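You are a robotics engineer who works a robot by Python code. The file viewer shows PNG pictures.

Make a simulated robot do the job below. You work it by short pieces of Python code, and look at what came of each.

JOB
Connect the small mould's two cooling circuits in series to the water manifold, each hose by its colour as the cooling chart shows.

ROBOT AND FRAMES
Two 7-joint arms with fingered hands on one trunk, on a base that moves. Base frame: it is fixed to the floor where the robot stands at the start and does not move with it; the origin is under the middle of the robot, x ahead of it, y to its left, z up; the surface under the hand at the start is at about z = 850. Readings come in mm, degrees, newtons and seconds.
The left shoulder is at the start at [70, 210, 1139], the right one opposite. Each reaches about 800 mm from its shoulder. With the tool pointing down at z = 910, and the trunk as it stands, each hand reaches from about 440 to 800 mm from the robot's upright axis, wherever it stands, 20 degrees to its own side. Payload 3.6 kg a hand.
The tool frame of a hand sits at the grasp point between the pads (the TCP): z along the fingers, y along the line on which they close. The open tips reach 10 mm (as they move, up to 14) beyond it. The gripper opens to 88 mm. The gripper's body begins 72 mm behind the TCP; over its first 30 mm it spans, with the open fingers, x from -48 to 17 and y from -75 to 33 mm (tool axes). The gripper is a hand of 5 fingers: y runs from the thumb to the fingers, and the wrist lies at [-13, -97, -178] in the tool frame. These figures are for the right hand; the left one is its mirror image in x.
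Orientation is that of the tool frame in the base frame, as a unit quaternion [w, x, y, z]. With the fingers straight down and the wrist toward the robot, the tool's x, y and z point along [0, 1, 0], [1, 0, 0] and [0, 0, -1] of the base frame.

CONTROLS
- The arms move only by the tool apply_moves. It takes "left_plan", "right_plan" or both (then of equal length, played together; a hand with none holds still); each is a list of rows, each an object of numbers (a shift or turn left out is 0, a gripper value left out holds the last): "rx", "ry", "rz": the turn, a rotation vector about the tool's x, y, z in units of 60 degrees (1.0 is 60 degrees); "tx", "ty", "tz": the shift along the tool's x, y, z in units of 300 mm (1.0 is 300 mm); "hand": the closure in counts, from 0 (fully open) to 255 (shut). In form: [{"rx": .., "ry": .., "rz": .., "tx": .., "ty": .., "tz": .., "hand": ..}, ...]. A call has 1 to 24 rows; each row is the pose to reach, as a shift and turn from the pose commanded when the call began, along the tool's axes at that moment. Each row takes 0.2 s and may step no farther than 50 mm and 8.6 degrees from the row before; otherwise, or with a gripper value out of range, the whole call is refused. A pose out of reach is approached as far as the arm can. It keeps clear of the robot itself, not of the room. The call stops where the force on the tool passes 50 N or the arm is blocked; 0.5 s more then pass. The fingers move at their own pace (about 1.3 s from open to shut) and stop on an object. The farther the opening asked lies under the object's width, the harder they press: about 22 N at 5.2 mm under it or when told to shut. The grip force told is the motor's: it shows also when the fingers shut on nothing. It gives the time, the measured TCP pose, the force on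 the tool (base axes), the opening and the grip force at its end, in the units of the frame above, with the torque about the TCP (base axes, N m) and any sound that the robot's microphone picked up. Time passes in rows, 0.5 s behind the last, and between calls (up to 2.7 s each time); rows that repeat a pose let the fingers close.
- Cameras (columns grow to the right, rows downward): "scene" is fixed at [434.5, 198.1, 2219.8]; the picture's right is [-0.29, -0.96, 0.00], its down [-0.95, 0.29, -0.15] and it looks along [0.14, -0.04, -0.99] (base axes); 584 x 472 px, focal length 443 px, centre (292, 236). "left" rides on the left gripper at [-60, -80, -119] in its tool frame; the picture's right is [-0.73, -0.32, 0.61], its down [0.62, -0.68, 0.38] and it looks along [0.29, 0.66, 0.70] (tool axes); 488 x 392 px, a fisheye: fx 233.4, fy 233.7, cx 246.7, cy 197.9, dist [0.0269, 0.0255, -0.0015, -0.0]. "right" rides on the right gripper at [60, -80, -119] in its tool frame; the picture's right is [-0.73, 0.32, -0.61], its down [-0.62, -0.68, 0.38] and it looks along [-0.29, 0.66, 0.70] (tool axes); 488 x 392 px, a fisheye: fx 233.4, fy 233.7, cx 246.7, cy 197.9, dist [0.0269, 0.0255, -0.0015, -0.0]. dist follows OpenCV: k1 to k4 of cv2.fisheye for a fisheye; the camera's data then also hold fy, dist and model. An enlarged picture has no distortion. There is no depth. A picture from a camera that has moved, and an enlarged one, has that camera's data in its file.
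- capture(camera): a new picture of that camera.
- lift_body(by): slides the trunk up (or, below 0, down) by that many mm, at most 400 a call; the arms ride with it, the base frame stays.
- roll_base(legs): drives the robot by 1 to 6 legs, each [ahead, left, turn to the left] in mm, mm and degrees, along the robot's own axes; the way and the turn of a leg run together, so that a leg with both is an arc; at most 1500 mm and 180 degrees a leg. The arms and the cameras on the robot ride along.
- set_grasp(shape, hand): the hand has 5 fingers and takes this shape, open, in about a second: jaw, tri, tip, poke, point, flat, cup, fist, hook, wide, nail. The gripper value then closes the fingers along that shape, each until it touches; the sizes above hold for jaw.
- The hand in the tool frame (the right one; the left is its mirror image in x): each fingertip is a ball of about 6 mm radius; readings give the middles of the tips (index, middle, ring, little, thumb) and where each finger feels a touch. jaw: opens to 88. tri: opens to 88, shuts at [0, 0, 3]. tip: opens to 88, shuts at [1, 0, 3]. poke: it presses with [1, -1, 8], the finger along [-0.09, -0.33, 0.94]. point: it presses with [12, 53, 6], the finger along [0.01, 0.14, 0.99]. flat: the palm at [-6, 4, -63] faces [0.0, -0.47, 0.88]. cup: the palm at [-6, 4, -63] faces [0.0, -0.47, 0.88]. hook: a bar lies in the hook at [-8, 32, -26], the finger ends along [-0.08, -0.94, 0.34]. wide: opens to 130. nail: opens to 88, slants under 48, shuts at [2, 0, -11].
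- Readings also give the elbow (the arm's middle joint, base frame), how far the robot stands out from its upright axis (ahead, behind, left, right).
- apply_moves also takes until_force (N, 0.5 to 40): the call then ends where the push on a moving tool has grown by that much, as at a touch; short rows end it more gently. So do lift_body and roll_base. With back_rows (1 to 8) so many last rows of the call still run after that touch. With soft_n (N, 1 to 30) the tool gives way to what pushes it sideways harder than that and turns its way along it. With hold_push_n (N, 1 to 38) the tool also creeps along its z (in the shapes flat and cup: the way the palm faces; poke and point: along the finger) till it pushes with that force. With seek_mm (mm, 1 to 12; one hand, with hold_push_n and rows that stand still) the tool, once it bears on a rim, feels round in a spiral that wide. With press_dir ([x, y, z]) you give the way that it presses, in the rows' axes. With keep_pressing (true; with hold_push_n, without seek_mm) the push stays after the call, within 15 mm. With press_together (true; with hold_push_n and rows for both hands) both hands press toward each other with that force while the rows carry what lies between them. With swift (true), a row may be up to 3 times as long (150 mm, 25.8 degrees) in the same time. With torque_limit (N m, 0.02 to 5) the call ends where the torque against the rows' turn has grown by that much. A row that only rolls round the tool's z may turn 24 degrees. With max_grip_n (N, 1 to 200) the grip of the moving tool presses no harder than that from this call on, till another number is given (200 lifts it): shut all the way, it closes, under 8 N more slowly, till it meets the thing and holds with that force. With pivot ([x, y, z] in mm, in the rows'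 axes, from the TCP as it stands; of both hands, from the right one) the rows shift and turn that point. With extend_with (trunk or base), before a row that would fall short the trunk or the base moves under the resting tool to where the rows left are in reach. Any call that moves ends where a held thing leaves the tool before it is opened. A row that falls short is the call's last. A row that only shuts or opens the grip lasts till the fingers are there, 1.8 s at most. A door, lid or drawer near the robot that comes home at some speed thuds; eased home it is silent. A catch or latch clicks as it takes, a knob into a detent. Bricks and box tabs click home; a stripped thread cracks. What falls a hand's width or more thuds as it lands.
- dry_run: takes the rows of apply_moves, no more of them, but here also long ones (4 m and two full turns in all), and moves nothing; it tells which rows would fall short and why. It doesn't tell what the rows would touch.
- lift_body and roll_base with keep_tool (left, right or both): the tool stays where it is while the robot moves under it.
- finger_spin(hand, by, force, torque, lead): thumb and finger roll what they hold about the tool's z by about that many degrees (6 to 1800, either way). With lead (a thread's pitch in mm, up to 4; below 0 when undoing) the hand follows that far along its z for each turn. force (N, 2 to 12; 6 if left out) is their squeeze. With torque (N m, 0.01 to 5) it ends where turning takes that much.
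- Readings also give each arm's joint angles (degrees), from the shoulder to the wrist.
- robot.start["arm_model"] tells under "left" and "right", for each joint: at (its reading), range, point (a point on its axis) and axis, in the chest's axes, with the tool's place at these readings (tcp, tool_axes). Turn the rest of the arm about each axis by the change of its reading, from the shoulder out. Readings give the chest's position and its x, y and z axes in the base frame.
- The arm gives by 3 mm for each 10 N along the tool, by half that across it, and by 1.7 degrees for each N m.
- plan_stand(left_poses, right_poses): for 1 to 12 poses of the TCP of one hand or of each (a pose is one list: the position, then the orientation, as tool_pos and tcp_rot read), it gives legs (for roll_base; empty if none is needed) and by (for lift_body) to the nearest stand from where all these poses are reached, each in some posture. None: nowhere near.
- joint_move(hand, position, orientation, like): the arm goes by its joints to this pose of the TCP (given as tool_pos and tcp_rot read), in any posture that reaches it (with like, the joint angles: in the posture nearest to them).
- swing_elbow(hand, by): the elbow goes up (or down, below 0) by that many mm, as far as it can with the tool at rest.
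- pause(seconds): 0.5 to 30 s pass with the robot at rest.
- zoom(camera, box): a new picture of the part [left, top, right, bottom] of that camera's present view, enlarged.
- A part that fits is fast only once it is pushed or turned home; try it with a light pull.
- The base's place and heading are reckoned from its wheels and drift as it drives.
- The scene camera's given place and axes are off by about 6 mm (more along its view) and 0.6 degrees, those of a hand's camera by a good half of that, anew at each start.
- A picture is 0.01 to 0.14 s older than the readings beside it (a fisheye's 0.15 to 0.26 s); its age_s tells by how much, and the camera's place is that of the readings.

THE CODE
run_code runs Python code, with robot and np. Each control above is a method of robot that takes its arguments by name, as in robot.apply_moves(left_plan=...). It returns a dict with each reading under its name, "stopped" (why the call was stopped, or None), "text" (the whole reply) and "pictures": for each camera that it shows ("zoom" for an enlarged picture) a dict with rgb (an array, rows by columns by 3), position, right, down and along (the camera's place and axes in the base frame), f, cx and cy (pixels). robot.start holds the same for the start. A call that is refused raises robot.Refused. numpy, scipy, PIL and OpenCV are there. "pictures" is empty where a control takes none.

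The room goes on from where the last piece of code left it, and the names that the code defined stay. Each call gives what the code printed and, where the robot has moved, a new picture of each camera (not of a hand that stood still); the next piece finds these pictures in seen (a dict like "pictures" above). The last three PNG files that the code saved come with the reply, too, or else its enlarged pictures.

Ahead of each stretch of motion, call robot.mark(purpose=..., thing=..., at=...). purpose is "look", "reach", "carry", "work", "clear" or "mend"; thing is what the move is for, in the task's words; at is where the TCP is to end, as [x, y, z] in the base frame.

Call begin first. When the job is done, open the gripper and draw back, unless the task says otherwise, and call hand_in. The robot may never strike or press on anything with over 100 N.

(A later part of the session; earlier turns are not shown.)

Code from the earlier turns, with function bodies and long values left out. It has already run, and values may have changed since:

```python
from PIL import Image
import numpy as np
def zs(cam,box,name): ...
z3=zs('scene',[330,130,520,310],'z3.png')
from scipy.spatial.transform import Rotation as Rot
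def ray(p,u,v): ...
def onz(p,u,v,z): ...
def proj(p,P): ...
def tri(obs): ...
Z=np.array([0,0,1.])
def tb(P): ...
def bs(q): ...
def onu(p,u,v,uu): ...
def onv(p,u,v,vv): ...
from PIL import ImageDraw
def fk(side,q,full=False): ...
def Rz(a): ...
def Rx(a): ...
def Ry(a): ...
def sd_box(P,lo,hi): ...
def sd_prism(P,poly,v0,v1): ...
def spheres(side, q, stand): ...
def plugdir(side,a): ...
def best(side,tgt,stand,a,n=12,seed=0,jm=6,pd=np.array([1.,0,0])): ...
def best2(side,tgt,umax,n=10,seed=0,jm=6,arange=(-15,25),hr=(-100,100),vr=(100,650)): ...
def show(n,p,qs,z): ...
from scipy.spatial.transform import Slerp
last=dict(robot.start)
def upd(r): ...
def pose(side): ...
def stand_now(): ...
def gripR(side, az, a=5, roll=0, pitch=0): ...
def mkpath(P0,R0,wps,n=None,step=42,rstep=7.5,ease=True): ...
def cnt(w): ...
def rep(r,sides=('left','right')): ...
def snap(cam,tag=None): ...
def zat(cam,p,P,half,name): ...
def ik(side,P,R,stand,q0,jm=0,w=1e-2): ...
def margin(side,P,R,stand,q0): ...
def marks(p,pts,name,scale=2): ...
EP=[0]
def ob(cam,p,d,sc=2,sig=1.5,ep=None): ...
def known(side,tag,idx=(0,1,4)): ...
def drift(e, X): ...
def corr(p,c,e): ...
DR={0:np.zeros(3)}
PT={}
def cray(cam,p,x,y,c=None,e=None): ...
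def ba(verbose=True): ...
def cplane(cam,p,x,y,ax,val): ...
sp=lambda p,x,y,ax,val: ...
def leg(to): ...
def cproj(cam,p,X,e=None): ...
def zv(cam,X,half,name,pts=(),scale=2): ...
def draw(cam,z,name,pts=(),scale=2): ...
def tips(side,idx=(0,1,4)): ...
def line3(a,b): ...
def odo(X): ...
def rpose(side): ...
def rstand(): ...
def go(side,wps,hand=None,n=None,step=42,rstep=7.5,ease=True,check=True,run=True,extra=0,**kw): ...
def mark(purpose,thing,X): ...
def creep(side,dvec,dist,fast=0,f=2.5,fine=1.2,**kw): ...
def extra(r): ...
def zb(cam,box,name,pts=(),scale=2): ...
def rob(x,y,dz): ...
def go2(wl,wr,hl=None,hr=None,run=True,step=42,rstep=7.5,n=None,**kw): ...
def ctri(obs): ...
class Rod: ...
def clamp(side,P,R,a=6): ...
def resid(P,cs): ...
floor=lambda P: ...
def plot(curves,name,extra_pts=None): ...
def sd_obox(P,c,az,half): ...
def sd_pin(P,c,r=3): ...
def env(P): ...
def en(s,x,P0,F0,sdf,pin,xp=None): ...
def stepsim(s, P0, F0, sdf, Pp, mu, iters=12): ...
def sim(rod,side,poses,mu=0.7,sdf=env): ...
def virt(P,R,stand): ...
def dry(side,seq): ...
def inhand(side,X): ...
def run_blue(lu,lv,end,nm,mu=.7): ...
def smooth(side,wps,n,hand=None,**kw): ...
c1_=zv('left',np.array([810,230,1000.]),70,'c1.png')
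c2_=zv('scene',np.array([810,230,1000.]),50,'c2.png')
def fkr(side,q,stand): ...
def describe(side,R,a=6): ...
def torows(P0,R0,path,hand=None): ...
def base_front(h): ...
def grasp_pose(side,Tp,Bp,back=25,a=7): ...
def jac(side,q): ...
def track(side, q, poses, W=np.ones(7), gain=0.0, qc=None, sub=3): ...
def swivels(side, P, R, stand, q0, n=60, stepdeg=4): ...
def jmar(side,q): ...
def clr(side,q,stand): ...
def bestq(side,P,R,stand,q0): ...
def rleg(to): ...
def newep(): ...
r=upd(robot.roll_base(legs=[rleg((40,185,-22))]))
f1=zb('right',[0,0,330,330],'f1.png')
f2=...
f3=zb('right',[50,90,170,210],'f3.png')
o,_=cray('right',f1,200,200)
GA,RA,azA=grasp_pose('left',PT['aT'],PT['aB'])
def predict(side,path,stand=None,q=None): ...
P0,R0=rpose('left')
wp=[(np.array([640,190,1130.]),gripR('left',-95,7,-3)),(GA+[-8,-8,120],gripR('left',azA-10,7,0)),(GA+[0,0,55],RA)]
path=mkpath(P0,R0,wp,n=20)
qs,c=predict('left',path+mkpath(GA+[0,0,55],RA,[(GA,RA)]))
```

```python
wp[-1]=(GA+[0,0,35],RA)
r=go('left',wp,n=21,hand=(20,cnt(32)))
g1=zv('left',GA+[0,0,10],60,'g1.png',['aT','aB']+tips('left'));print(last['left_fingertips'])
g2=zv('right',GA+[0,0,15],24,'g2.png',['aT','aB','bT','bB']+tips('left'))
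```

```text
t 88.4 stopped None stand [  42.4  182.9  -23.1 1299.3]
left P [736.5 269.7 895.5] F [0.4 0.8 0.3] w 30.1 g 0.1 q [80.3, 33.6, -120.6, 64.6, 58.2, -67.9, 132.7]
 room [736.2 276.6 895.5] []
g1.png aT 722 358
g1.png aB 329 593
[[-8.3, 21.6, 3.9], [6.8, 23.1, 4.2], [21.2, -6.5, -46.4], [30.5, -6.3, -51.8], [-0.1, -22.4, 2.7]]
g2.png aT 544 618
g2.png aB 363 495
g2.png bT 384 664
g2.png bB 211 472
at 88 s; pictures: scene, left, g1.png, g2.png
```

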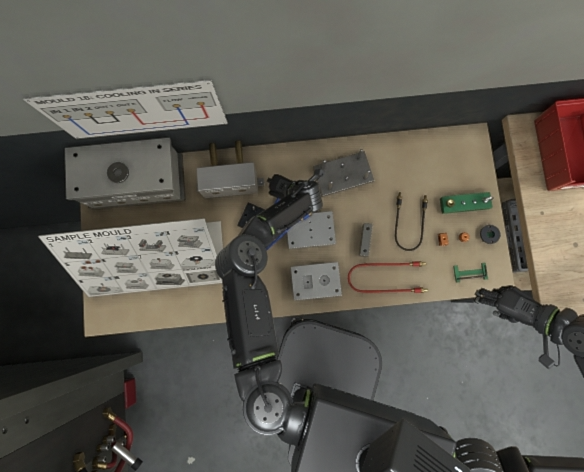

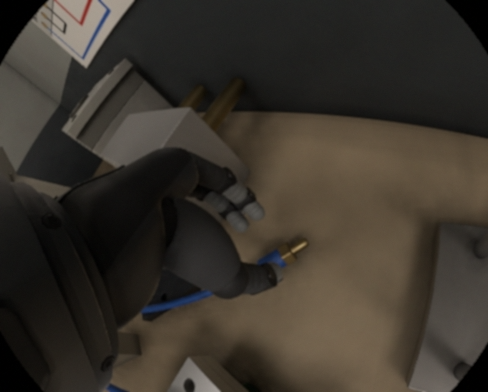

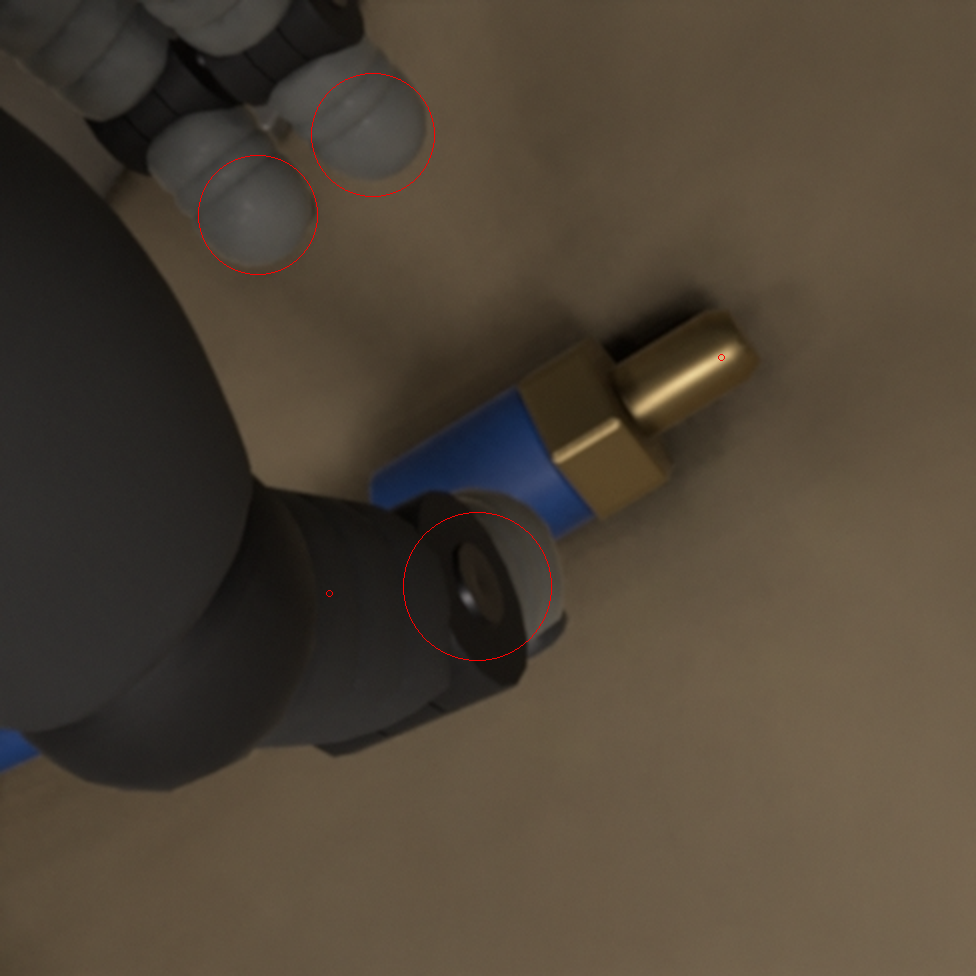

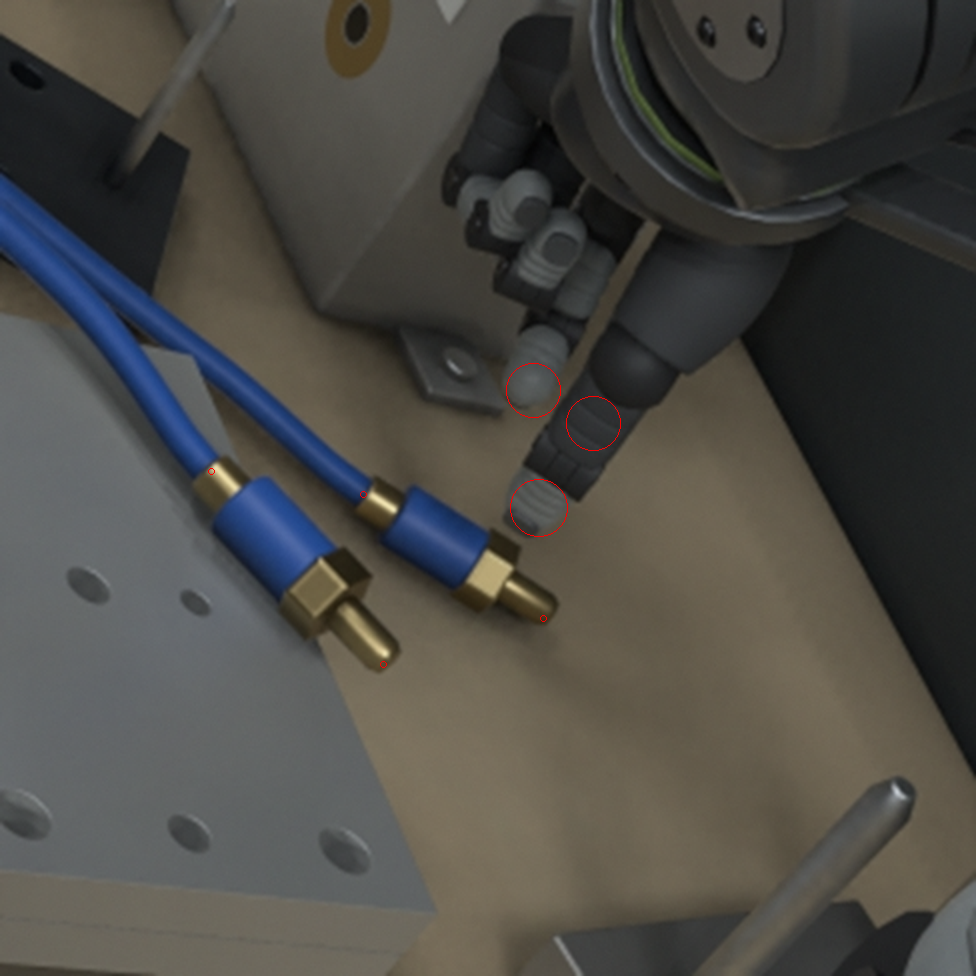

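```python
known('left','l2_')
ob('left',g1,{'aT':(742,337),'l2_0':(371,125),'l2_1':(258,212),'l2_4':(490,567)},sig=1.5)
ob('right',g2,{'aT':(549,613),'aB':(368,492),'bT':(388,660),'bB':(210,470),'RET':(356,23),'bolt':(459,361),'l2_1':(533,383),'l2_4':(535,508),'P2':(902,791)},sig=1)
ba()
for k in('aT','aB','RET','FLOW'):print(k,PT[k])
GA,RA,azA=grasp_pose('left',PT['aT'],PT['aB'],back=26.5);print(GA,azA,rpose('left')[0])
def descend(side,G,R,above=5,below=5,f=2.5):
    P0,R0=rpose(side);n=int(np.ceil((P0[2]-G[2]-above)/5));path=[]
    for i in range(1,n+1):
        t=min(1,i/max(1,n-2));P=P0+(G-P0)*t;P[2]=P0[2]+(G[2]+above-P0[2])*i/n;path.append((P,Slerp([0,1],Rot.from_matrix([R0,R]))(t).as_matrix()))
    for dz in np.arange(above-1.2,-below,-1.2):path.append((G+[0,0,dz],R))
    r=upd(robot.apply_moves(**{side+'_plan':torows(P0,R0,path[:24])},until_force=f));rep(r,(side,));print(' room',rpose(side)[0],extra(r)[:2]);return r
r=descend('left',GA,RA)
g3=zv('left',GA,55,'g3.png',['aT','aB']+tips('left'));g4=zv('right',GA+[0,0,10],16,'g4.png',tips('left'))
```

```text
{'scene': [-2.24, 1.5, 4.77, -0.26, -0.3, 0.02], 'left': [-2.96, 0.26, 5.37, 0.08, 0.01, -0.04], 'right': [-0.21, -4.23, -1.42, 0.22, -0.08, 0.1]} {0: [0.0, 0.0, 0.0], 1: [-1.05, 0.81, -0.19], 2: [-2.49, 5.35, 0.46]}
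rms 0.6712483553808634 bad []
aT [755.6 264.3 856.5]
aB [714.2 291.2 858.5]
RET [732.6 404.4 899.3]
FLOW [733.  484.7 897.9]
[733.4 278.7 861. ] -33.096838228413205 [735.1 277.  895.5]
t 91.7 stopped stopped in row 14 (left hand): the force on the tool changed by as much as was asked; the commanded pose now lies on the row's line, as far along as the tool got stand [  42.6  183.   -23.1 1299.2]
left P [735.9 272.2 860.5] F [0.4 0.2 0.6] w 31.0 g 0.0 q [75.0, 30.8, -119.7, 58.0, 57.2, -64.8, 132.8]
 room [734.5 279.4 860.5] ['left_touch: [-, [11.2, 19.9, 9.8], -, -, -]', "left joints allow a turn about the tool's z of: [140.0, -30.0]"]
g3.png aT 790 288
g3.png aB 267 611
at 92 s; pictures: scene, left, g3.png, g4.png
```

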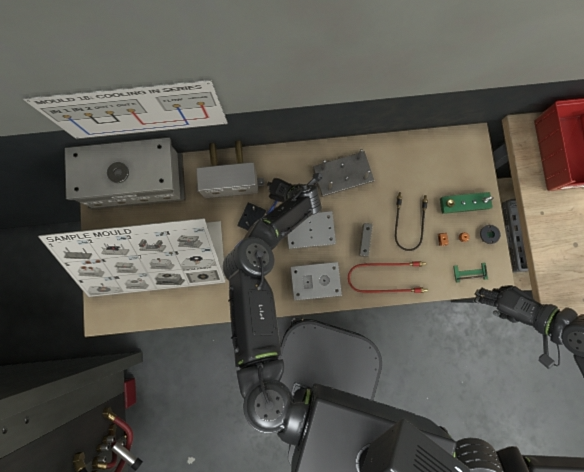

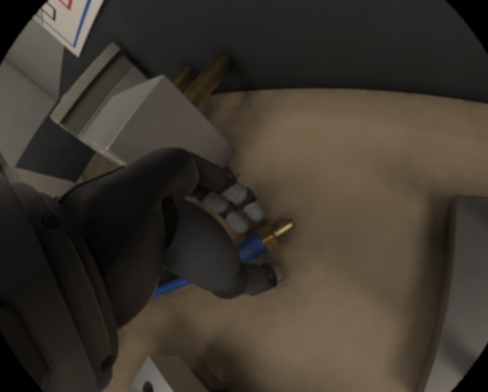

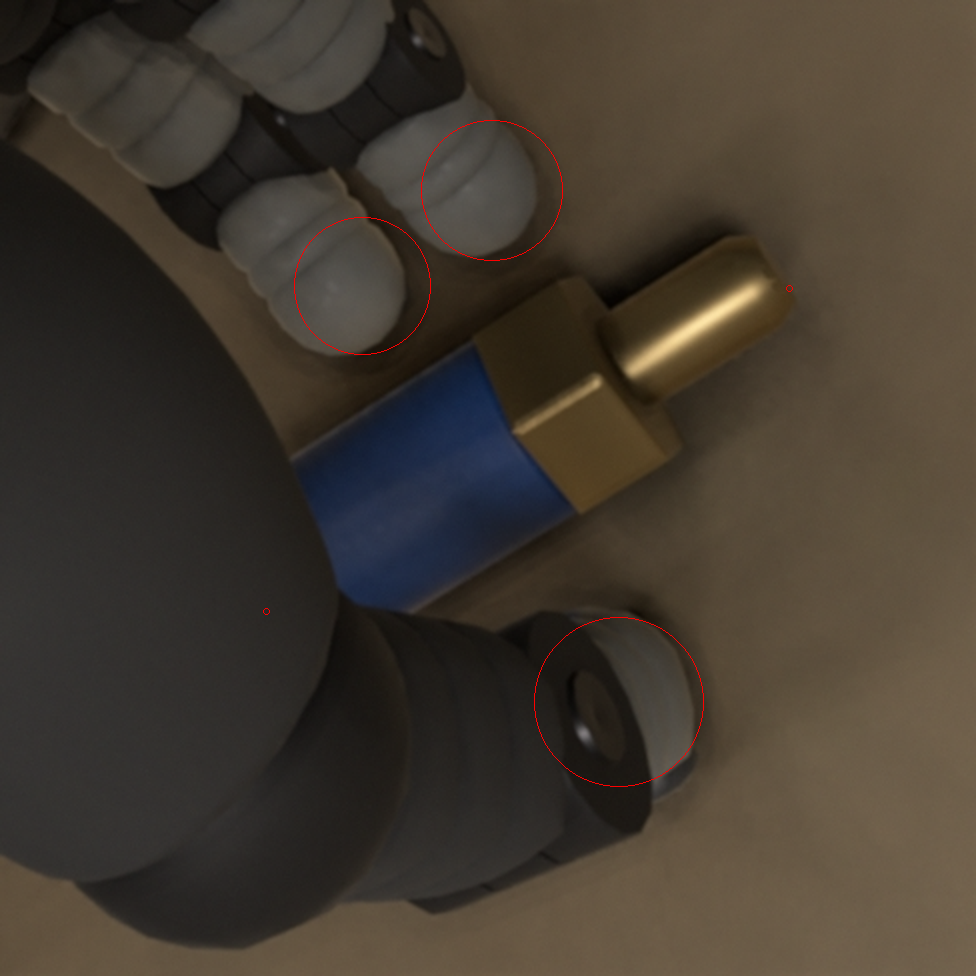

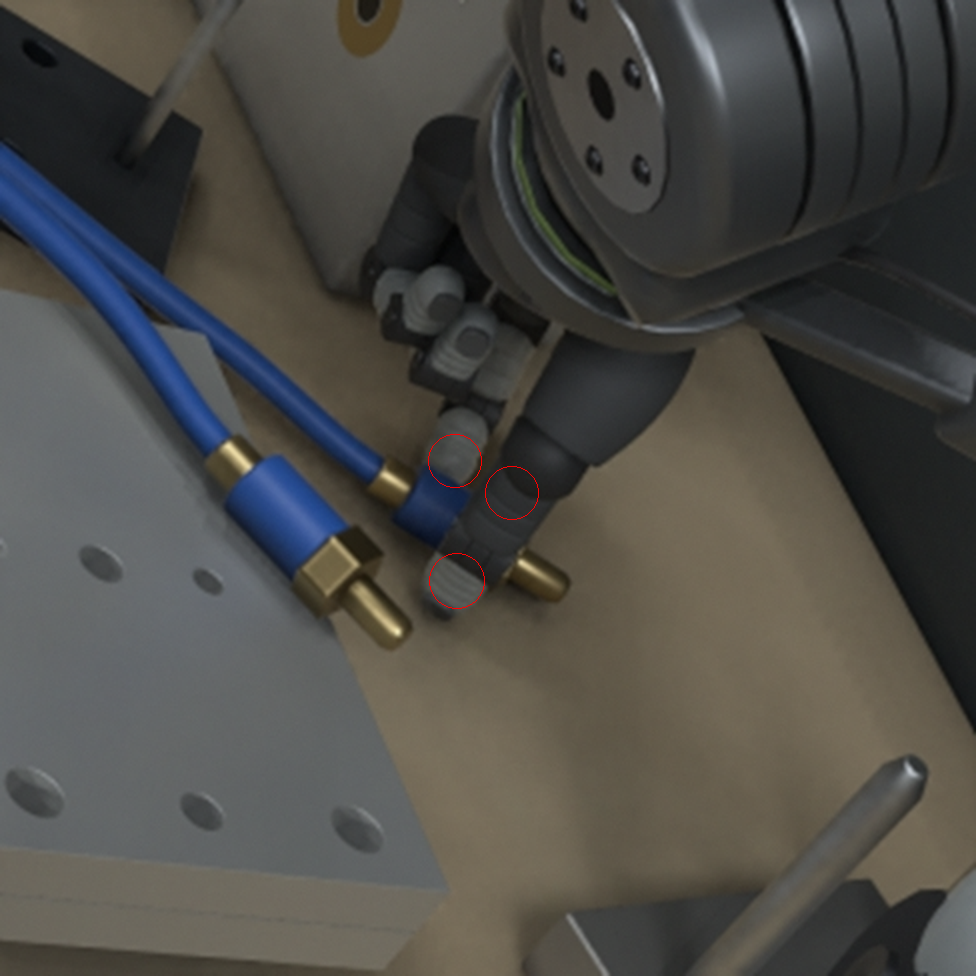

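```python
r=upd(robot.apply_moves(left_plan=[dict(hand=255)]));rep(r,('left',));print(extra(r),last['left_fingertips'])
g5=zv('left',GA,55,'g5.png',['aT']+tips('left'));g6=zv('right',GA+[0,0,10],14,'g6.png',tips('left'))
```

```text
t 93.2 stopped None stand [  41.3  182.6  -23.1 1300. ]
left P [733.3 270.7 861.9] F [-1.   0.2  2.2] w 11.9 g 22.1 q [75.0, 30.7, -119.6, 57.9, 57.2, -64.8, 132.8]
['left_mean force: [-0.07, 0.09, 0.59]', 'left_touch: [[-6.8, 7.2, 5.1], [5.6, 9.0, 3.0], -, -, [0.5, -9.3, 3.8]]', 'right_mean force: [-0.07, -0.11, -0.08]', "left joints allow a turn about the tool's z of: [140.0, -30.0]"] [[-8.4, 10.7, 3.5], [7.5, 11.8, 3.2], [20.8, -6.3, -49.1], [30.2, -6.0, -53.9], [0.4, -13.0, 2.3]]
g5.png aT 784 294
at 93 s; pictures: scene, left, g5.png, g6.png
```

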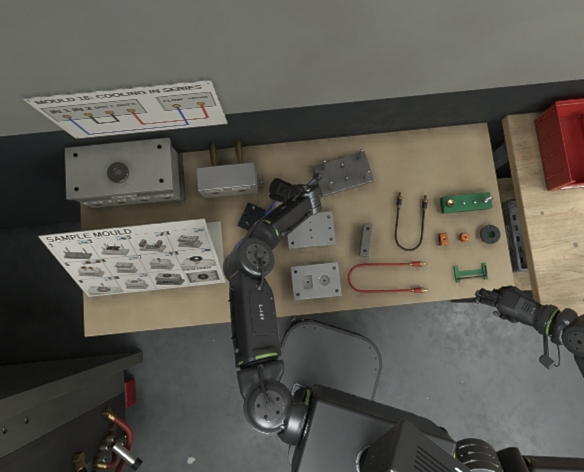

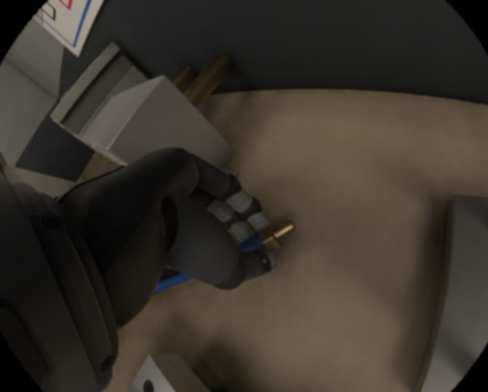

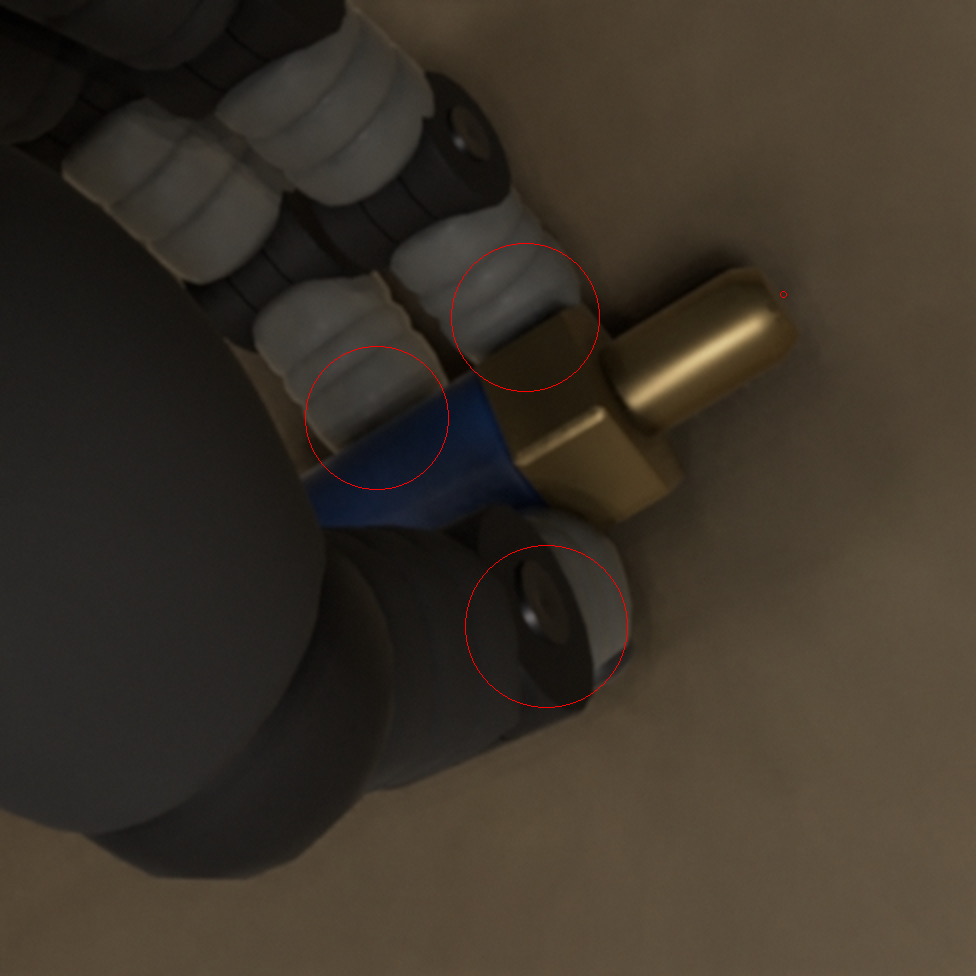

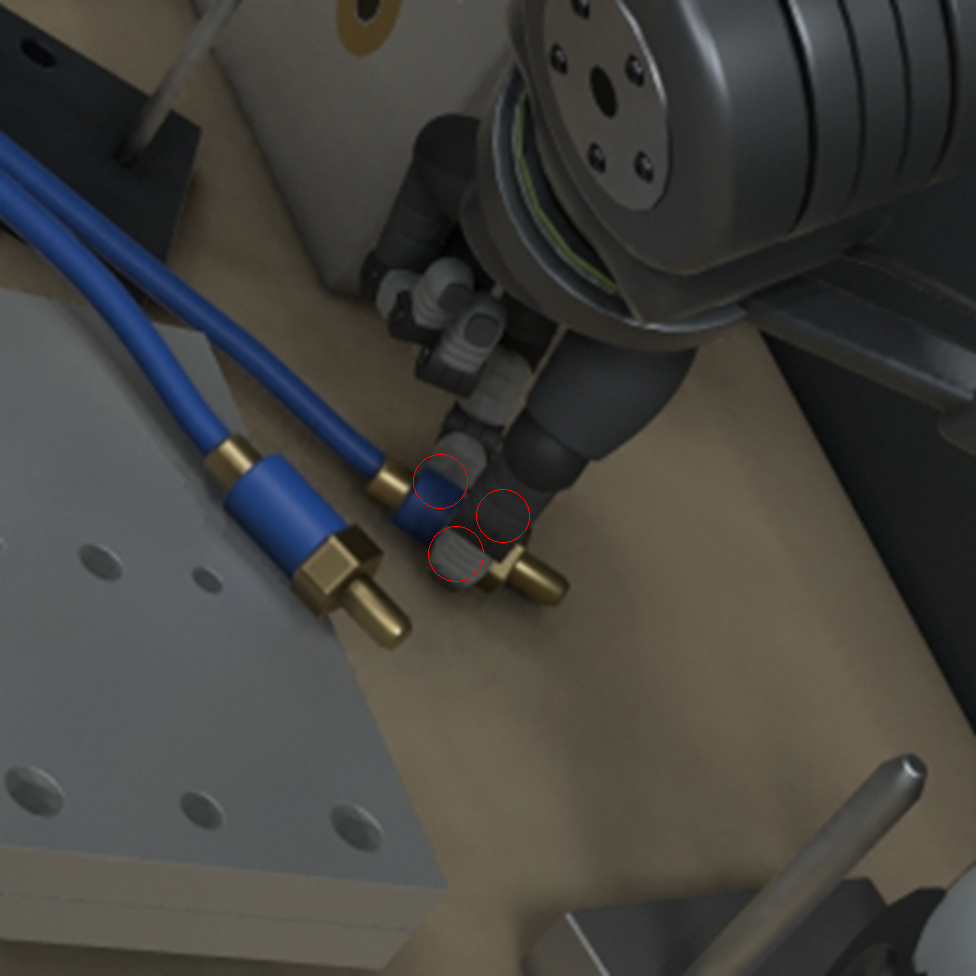

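```python
def env(P):
    ds=[P[:,2]-850.5,sd_box(P,(732,588,700),(882,891,1001)),sd_box(P,(732,359,700),(802,529,951)),
        sd_prism(P,[(435,850),(590,1121),(613,1119),(466,850)],483,904),
        sd_obox(P,(651,385,820),-29,(41,31,42)),sd_obox(P,(525,400,820),-29,(50,14,67)),sd_box(P,(544,140,700),(645,282,894)),sd_box(P,(390,139,700),(492,280,894))]
    for v0 in(560,812):ds.append(sd_prism(P,[(457,850),(582,1057),(640,850)],v0,v0+16))
    return np.min(ds,0)
P0,R0=rpose('left');AH=9
FL=np.array([732.5,484.6,899.]);RF=gripR('left',0,AH,-5)
wp=[(P0+[-8,8,60],R0),(np.array([700,350,985.]),gripR('left',-22,AH,-3)),(np.array([682,450,975.]),gripR('left',-6,AH,-5)),(np.array([678,484,925.]),RF)]
path=mkpath(P0,R0,wp,step=30);print(len(path))
fin=mkpath(*wp[-1],[(FL+[-40,0,2],RF),(FL+[-12,0,2],RF)],n=6,ease=False)
qs,c=predict('left',path+fin);print(qs[-7],qs[-1],c)
print(robot.dry_run(left_plan=torows(P0,R0,path+fin))['text'].split('\n')[0])
rod=Rod(209,40,-1,2.8e6,750,1.2);c0=clamp('left',P0,R0)
rod.solve(c0[0]+[0,0,60],c0[1],None,pin=[(-2,PT['bB']+[0,0,60],np.ones(3)*30),(-1,PT['bT']+[0,0,60],np.ones(3)*30),(16,np.array([490,430,960.]),np.ones(3)*5)])
rod.solve(*c0,None,pin=[(-2,PT['bB'],np.ones(3)*300),(-1,PT['bT'],np.ones(3)*300),(16,np.array([490,430,905.]),np.ones(3)*20),(7,np.array([615,370,880.]),np.ones(3)*20)])
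rod.nf=np.r_[np.zeros(rod.N),500,400]
cur=sim(rod,'left',[(P0,R0)]*3+mkpath(P0,R0,wp+[(FL+[-12,0,2],RF)],n=57,ease=False));plot(cur[2::8],'s1.png');print(cur[2][-2:],cur[-1][-2:])
```

```text
13
[  92.3   53.5 -137.4   78.5   66.3  -75.2  153.6] [  83.8   45.3 -134.5   59.2   72.1  -69.4  145.1] [107, 114, 114, 117, 117, 122, 105, 83, 63, 52, 49, 38, 32, 30, 28, 27, 27, 28, 30]
every row is in reach
[[624.4 235.1 895.9]
 [653.3 194.3 895.9]] [[627.  262.  893.5]
 [663.1 228.6 884.7]]
at 93 s; pictures: scene, s1.png
```

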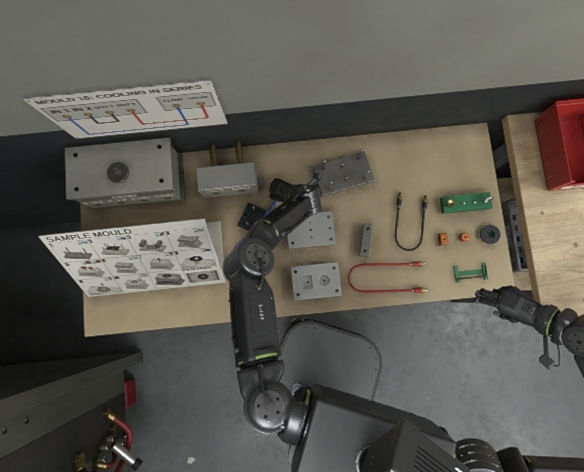

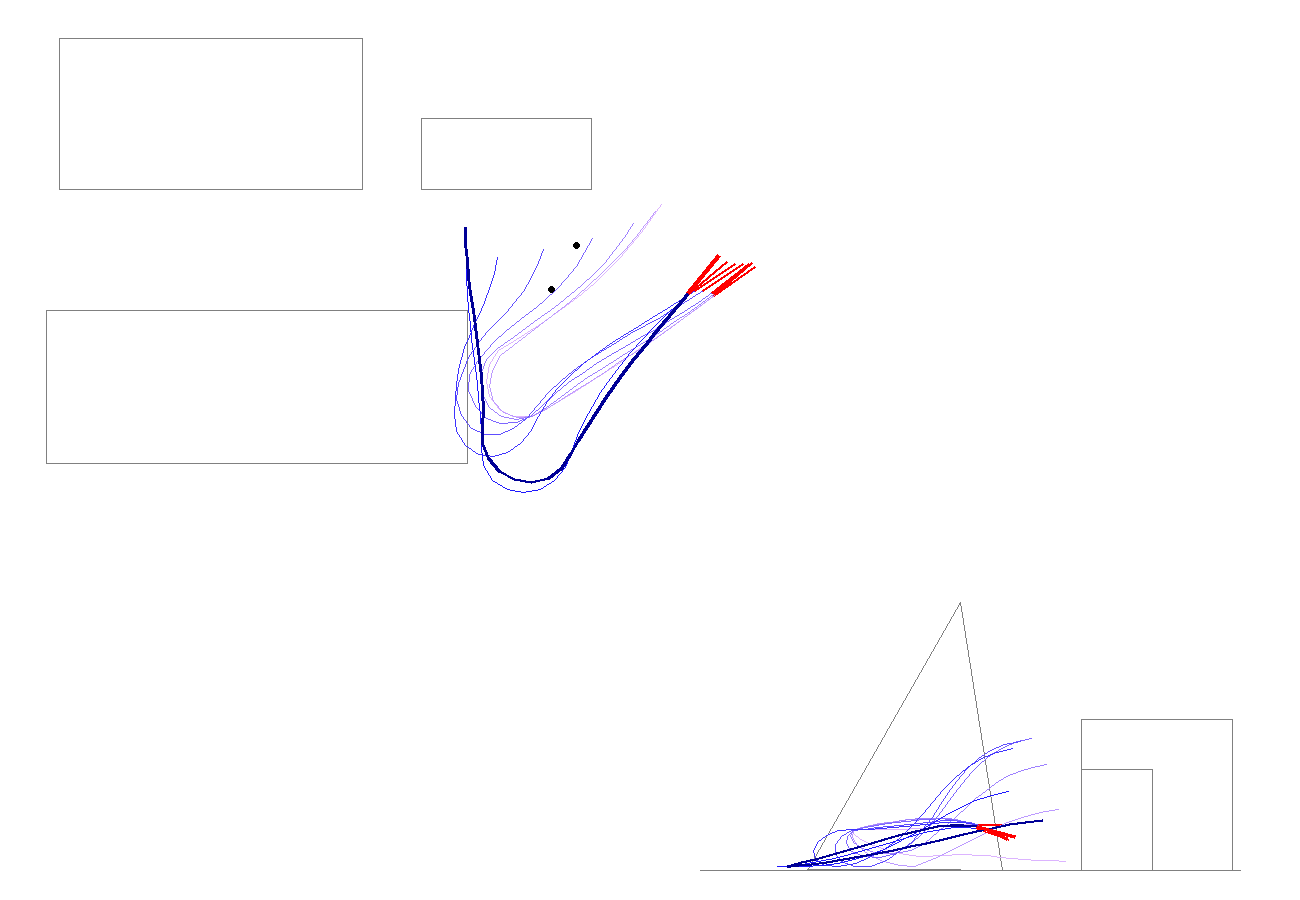

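```python
mark('carry','blue hose',FL+[-12,0,2])
wp=[(P0+[-8,8,65],R0),(np.array([700,350,995.]),gripR('left',-22,AH,-3)),(np.array([684,450,980.]),gripR('left',-6,AH,-5)),(np.array([682,484,908.]),RF)]
r=go('left',wp,n=18);print(extra(r),'clr',clr('left',last['left_joint angles'],rstand()))
PT['FLOW0']=FL
h1_=zv('left',FL+[-18,0,3],60,'h1.png',['FLOW','RET']+tips('left'));h2_=zv('right',FL+[-20,0,5],14,'h2.png',['FLOW','RET']+tips('left'));h3_=zv('scene',FL+[-30,0,5],40,'h3.png',['FLOW']+tips('left'))
```

```text
t 97.7 stopped None stand [  41.3  182.8  -23.1 1297.8]
left P [685.6 476.7 907.5] F [-0.1  0.4 -0.3] w 8.1 g 21.8 q [88.4, 52.3, -134.8, 74.7, 66.0, -74.4, 152.6]
 room [682.5 483.6 907.5] ['left_touch: [[-6.6, 4.9, 5.0], [7.9, 6.6, 1.3], -, -, [-0.1, -9.1, 2.8]]']
['left_touch: [[-6.6, 4.9, 5.0], [7.9, 6.6, 1.3], -, -, [-0.1, -9.1, 2.8]]', "left joints allow a turn about the tool's z of: [210.0, -50.0]"] clr 27.368008523931252
h1.png FLOW 639 371
h2.png FLOW 550 549
h2.png RET 664 771
h3.png FLOW 573 356
at 98 s; pictures: scene, left, h1.png, h2.png, h3.png
```

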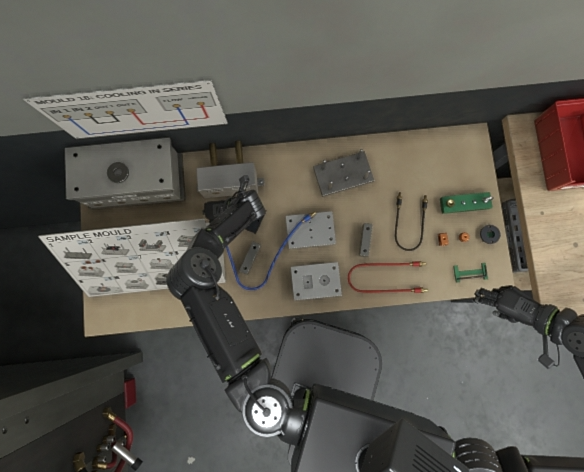

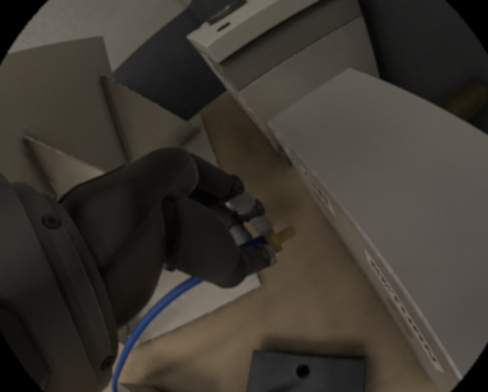

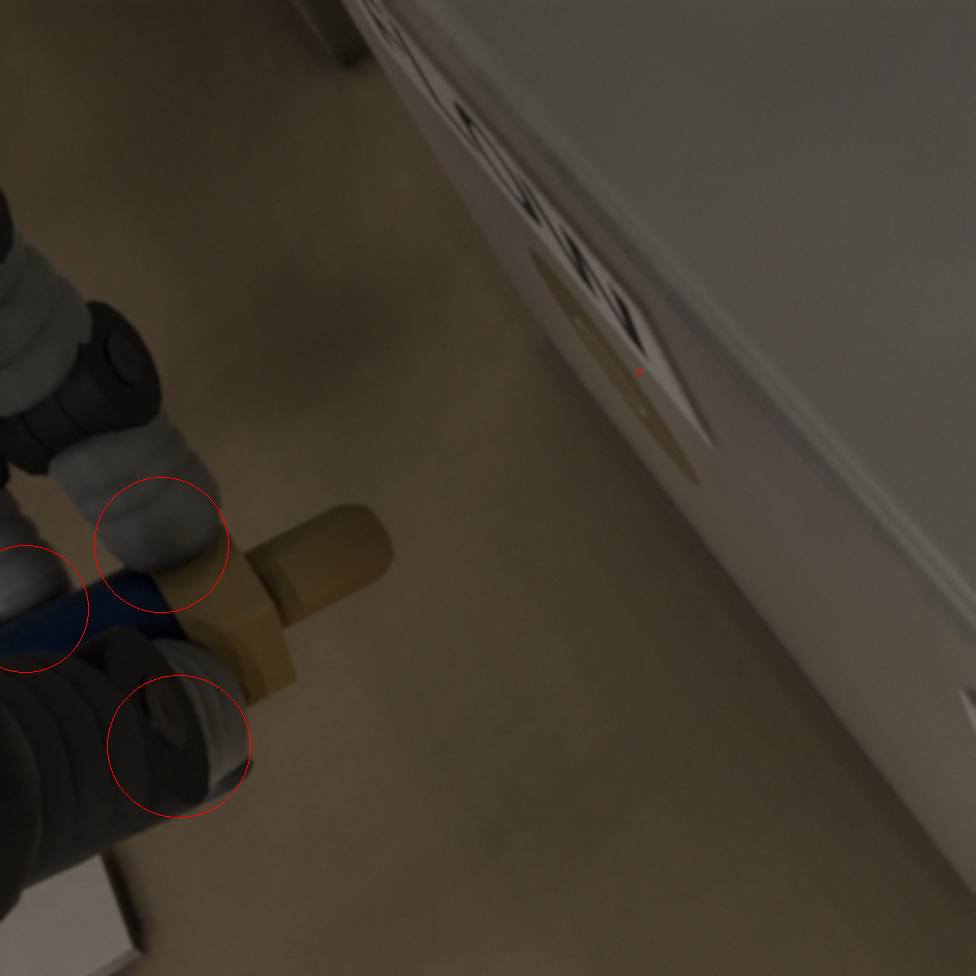

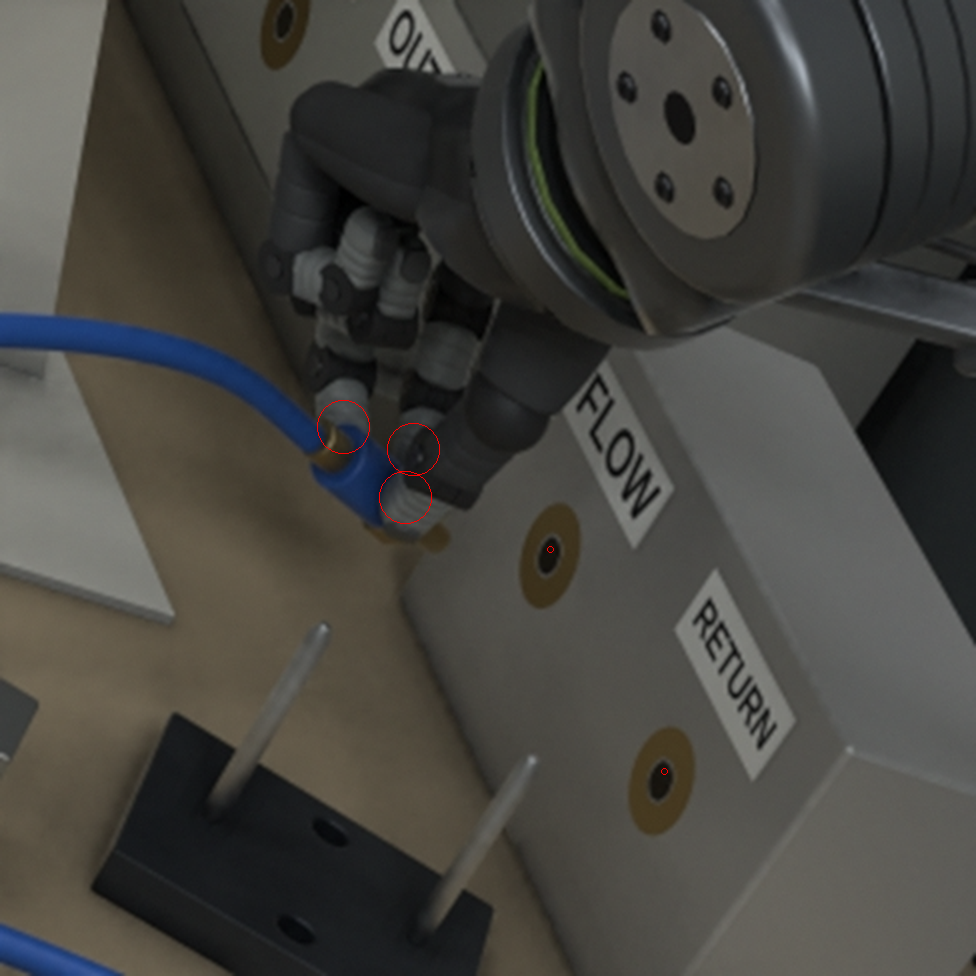

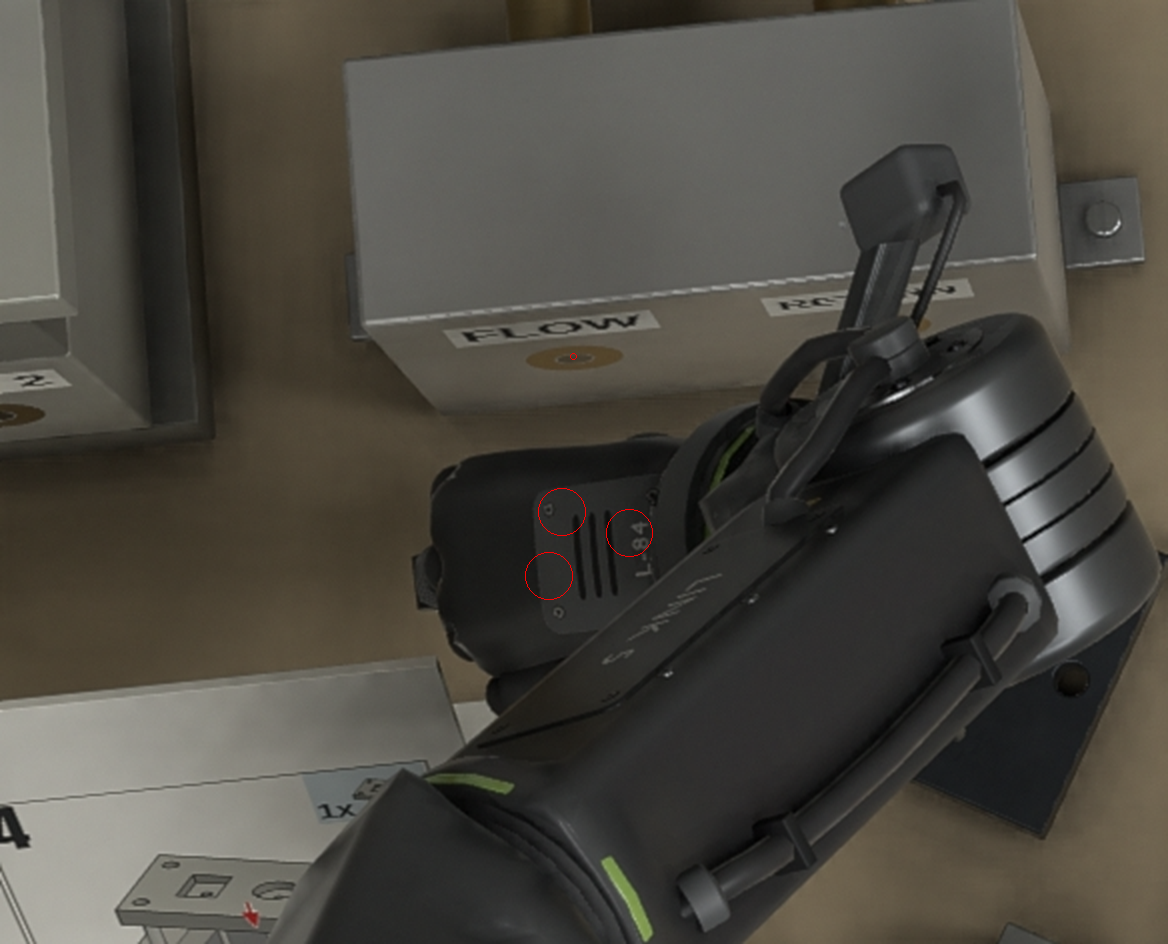

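```python
h4_=zv('right',rpose('left')[0],9,'h4.png',tips('left'));h5_=zv('left',rpose('left')[0],50,'h5.png',tips('left'))
tp=ctri([('left',h1_,381,528),('right',h2_,441,541)]);print('tip',tp,inhand('left',tp[0]))
print('port',ctri([('left',h1_,612,368),('right',h2_,549,555),('scene',h3_,574,358)]))
print(last['left_fingertips'])
```

```text
tip (array([707.1, 489. , 889.6]), array([1.7, 1.7])) [-21.6   3.7  21.8]
port (array([732.5, 485. , 897.5]), array([1.7, 1.4, 0.5]))
[[-7.6, 5.7, 1.7], [8.3, 10.3, 3.1], [21.4, -3.9, -54.8], [30.7, -4.4, -58.9], [-0.9, -10.9, 2.2]]
at 98 s; pictures: h4.png, h5.png
```

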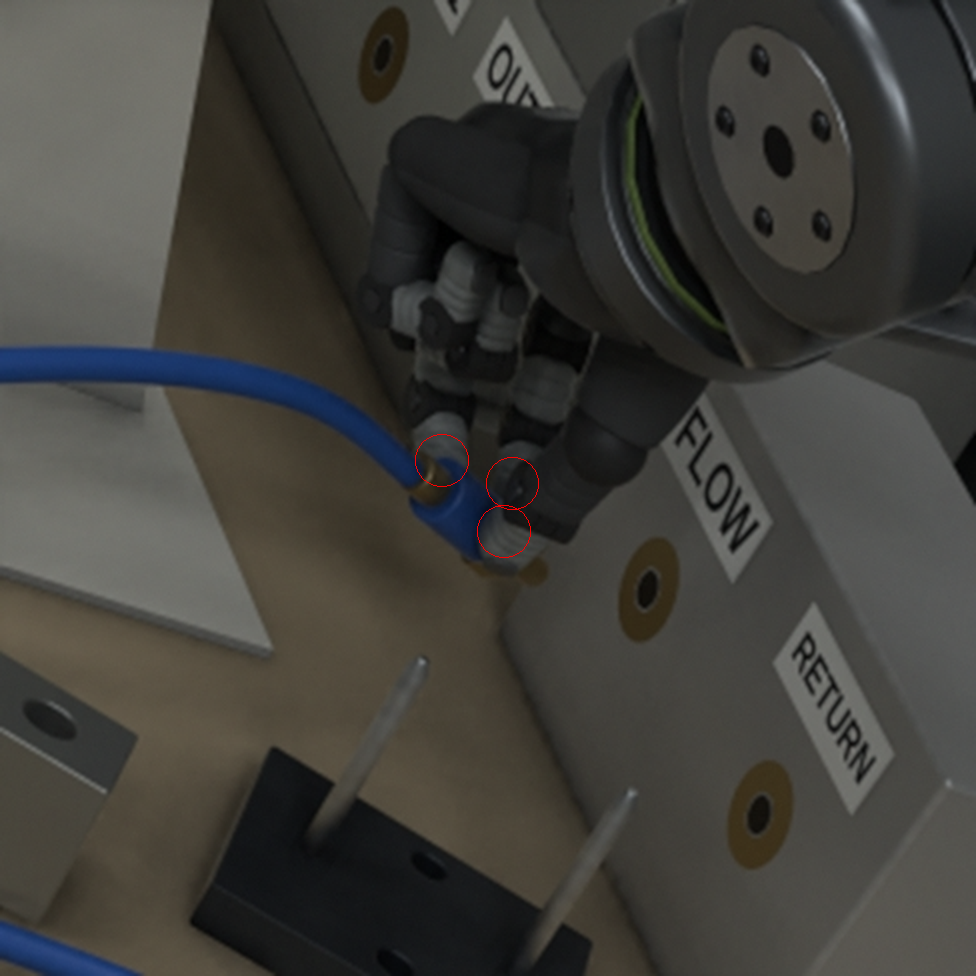

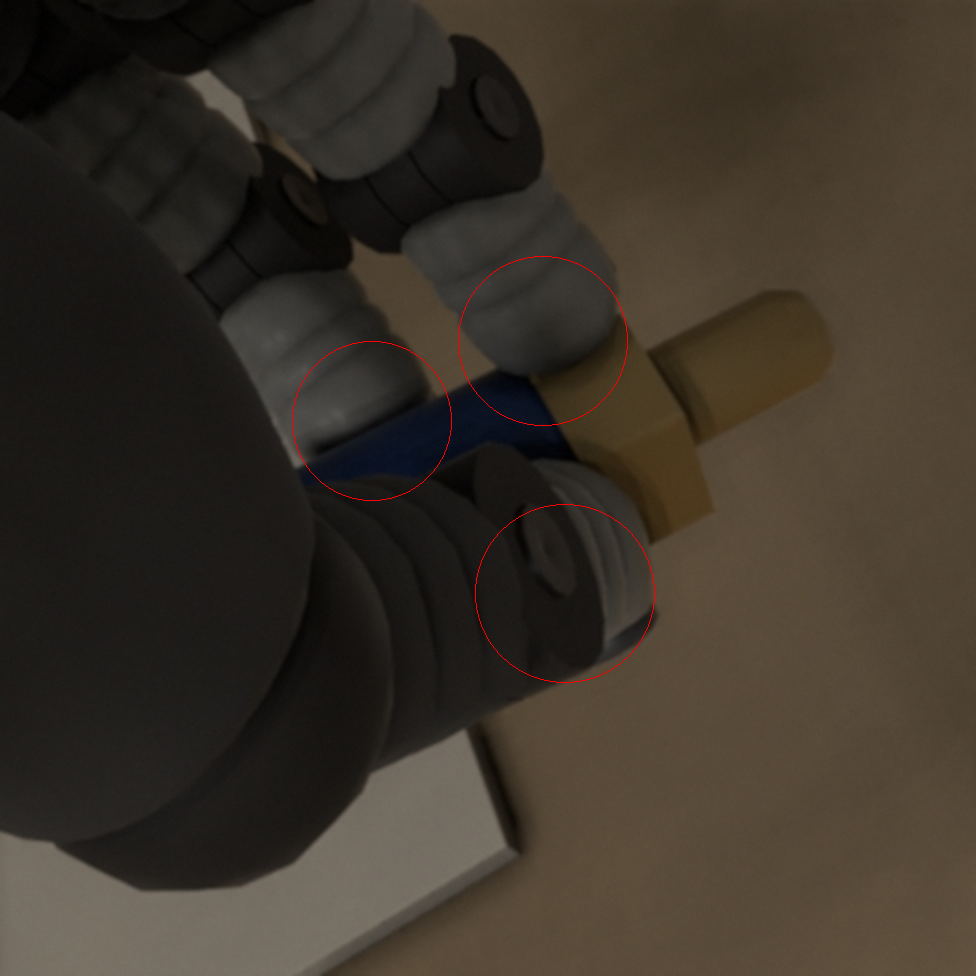

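```python
def plane_n(cam,p,q1,q2):
    o,d1=cray(cam,p,q1[0]/2,q1[1]/2);_,d2=cray(cam,p,q2[0]/2,q2[1]/2);n=np.cross(d1,d2);return o,n/np.linalg.norm(n)
o,n=plane_n('left',h5_,(812,325),(675,398))
o2,d2=cray('right',h4_,417/2,480/2);Bq=o2+d2*((o-o2)@n)/(d2@n)
Tq=ctri([('left',h5_,815,323),('right',h4_,540,573)]);print(Tq,Bq,np.linalg.norm(Tq[0]-Bq),inhand('left',Tq[0]),inhand('left',Bq))
ax=(Tq[0]-Bq)/np.linalg.norm(Tq[0]-Bq);print('az',np.degrees(np.arctan2(ax[1],ax[0])),'pitch',np.degrees(np.arcsin(ax[2])))
Image.open('h1.png').close()
s=rstand()
for a in(30,40):
  for ro in(-25,-10,5):
    print(a,ro,bestq('left',[705,484,905.],gripR('left',0,a,ro),s,last['left_joint angles']))
```

```text
(array([706.8, 488.5, 890.2]), array([1.6, 1.6])) [665.8 485.2 902.5] 42.854917509747935 [-21.4   3.3  21.1] [17.2  1.2  2.6]
az 4.594663599482001 pitch -16.610410870553658
30 -25 (-5, -5, 38, [79, 43, -138, 72, 43, -85, 177])
30 -10 (1, 1, 26, [71, 57, -115, 80, 35, -80, 171])
30 5 (7, 8, 7, [58, 66, -90, 83, 34, -72, 164])
40 -25 (-10, -10, 39, [68, 50, -120, 76, 23, -91, 180])
40 -10 (-3, -3, 26, [53, 60, -92, 83, 16, -84, 174])
40 5 (6, 6, 11, [29, 63, -55, 87, 15, -75, 166])
at 98 s; pictures: none, as the robot has not moved
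```

```python
def plug_rings(Tp,d):
    d=d/np.linalg.norm(d);a=np.cross(d,Z);a/=np.linalg.norm(a);b=np.cross(d,a);th=np.linspace(0,2*np.pi,25)
    return [Tp-d*s+r*(np.outer(np.cos(th),a)+np.outer(np.sin(th),b)) for s,r in[(0,2.8),(2,4.1),(14,4.1),(14,9),(22,9),(22,7.6),(42,7.6),(42,4.6),(50,4.6)]]
def overlay(cam,z,Tp,d,name,crop=None,gain=1.0,scale=2):
    im=Image.fromarray(np.clip(z['rgb']*gain,0,255).astype(np.uint8));im=im.resize((im.width*scale,im.height*scale),Image.LANCZOS);dr=ImageDraw.Draw(im)
    for ring in plug_rings(Tp,d):dr.line([tuple(cproj(cam,z,X)[0]*scale) for X in ring],fill='lime')
    if crop:im=im.crop(crop)
    im.save(name)
def dirv(az,pit):return Rz(az)@Ry(-pit)@np.array([1.,0,0])
overlay('left',h5_,Tq[0],ax,'o1.png',gain=2);overlay('right',h4_,Tq[0],ax,'o2.png',crop=(700,750,1300,1300),gain=1.8,scale=4)
print(h5_['f'],h4_['f'])
```

```text
1057.9 1820.5
at 98 s; pictures: o1.png, o2.png
```

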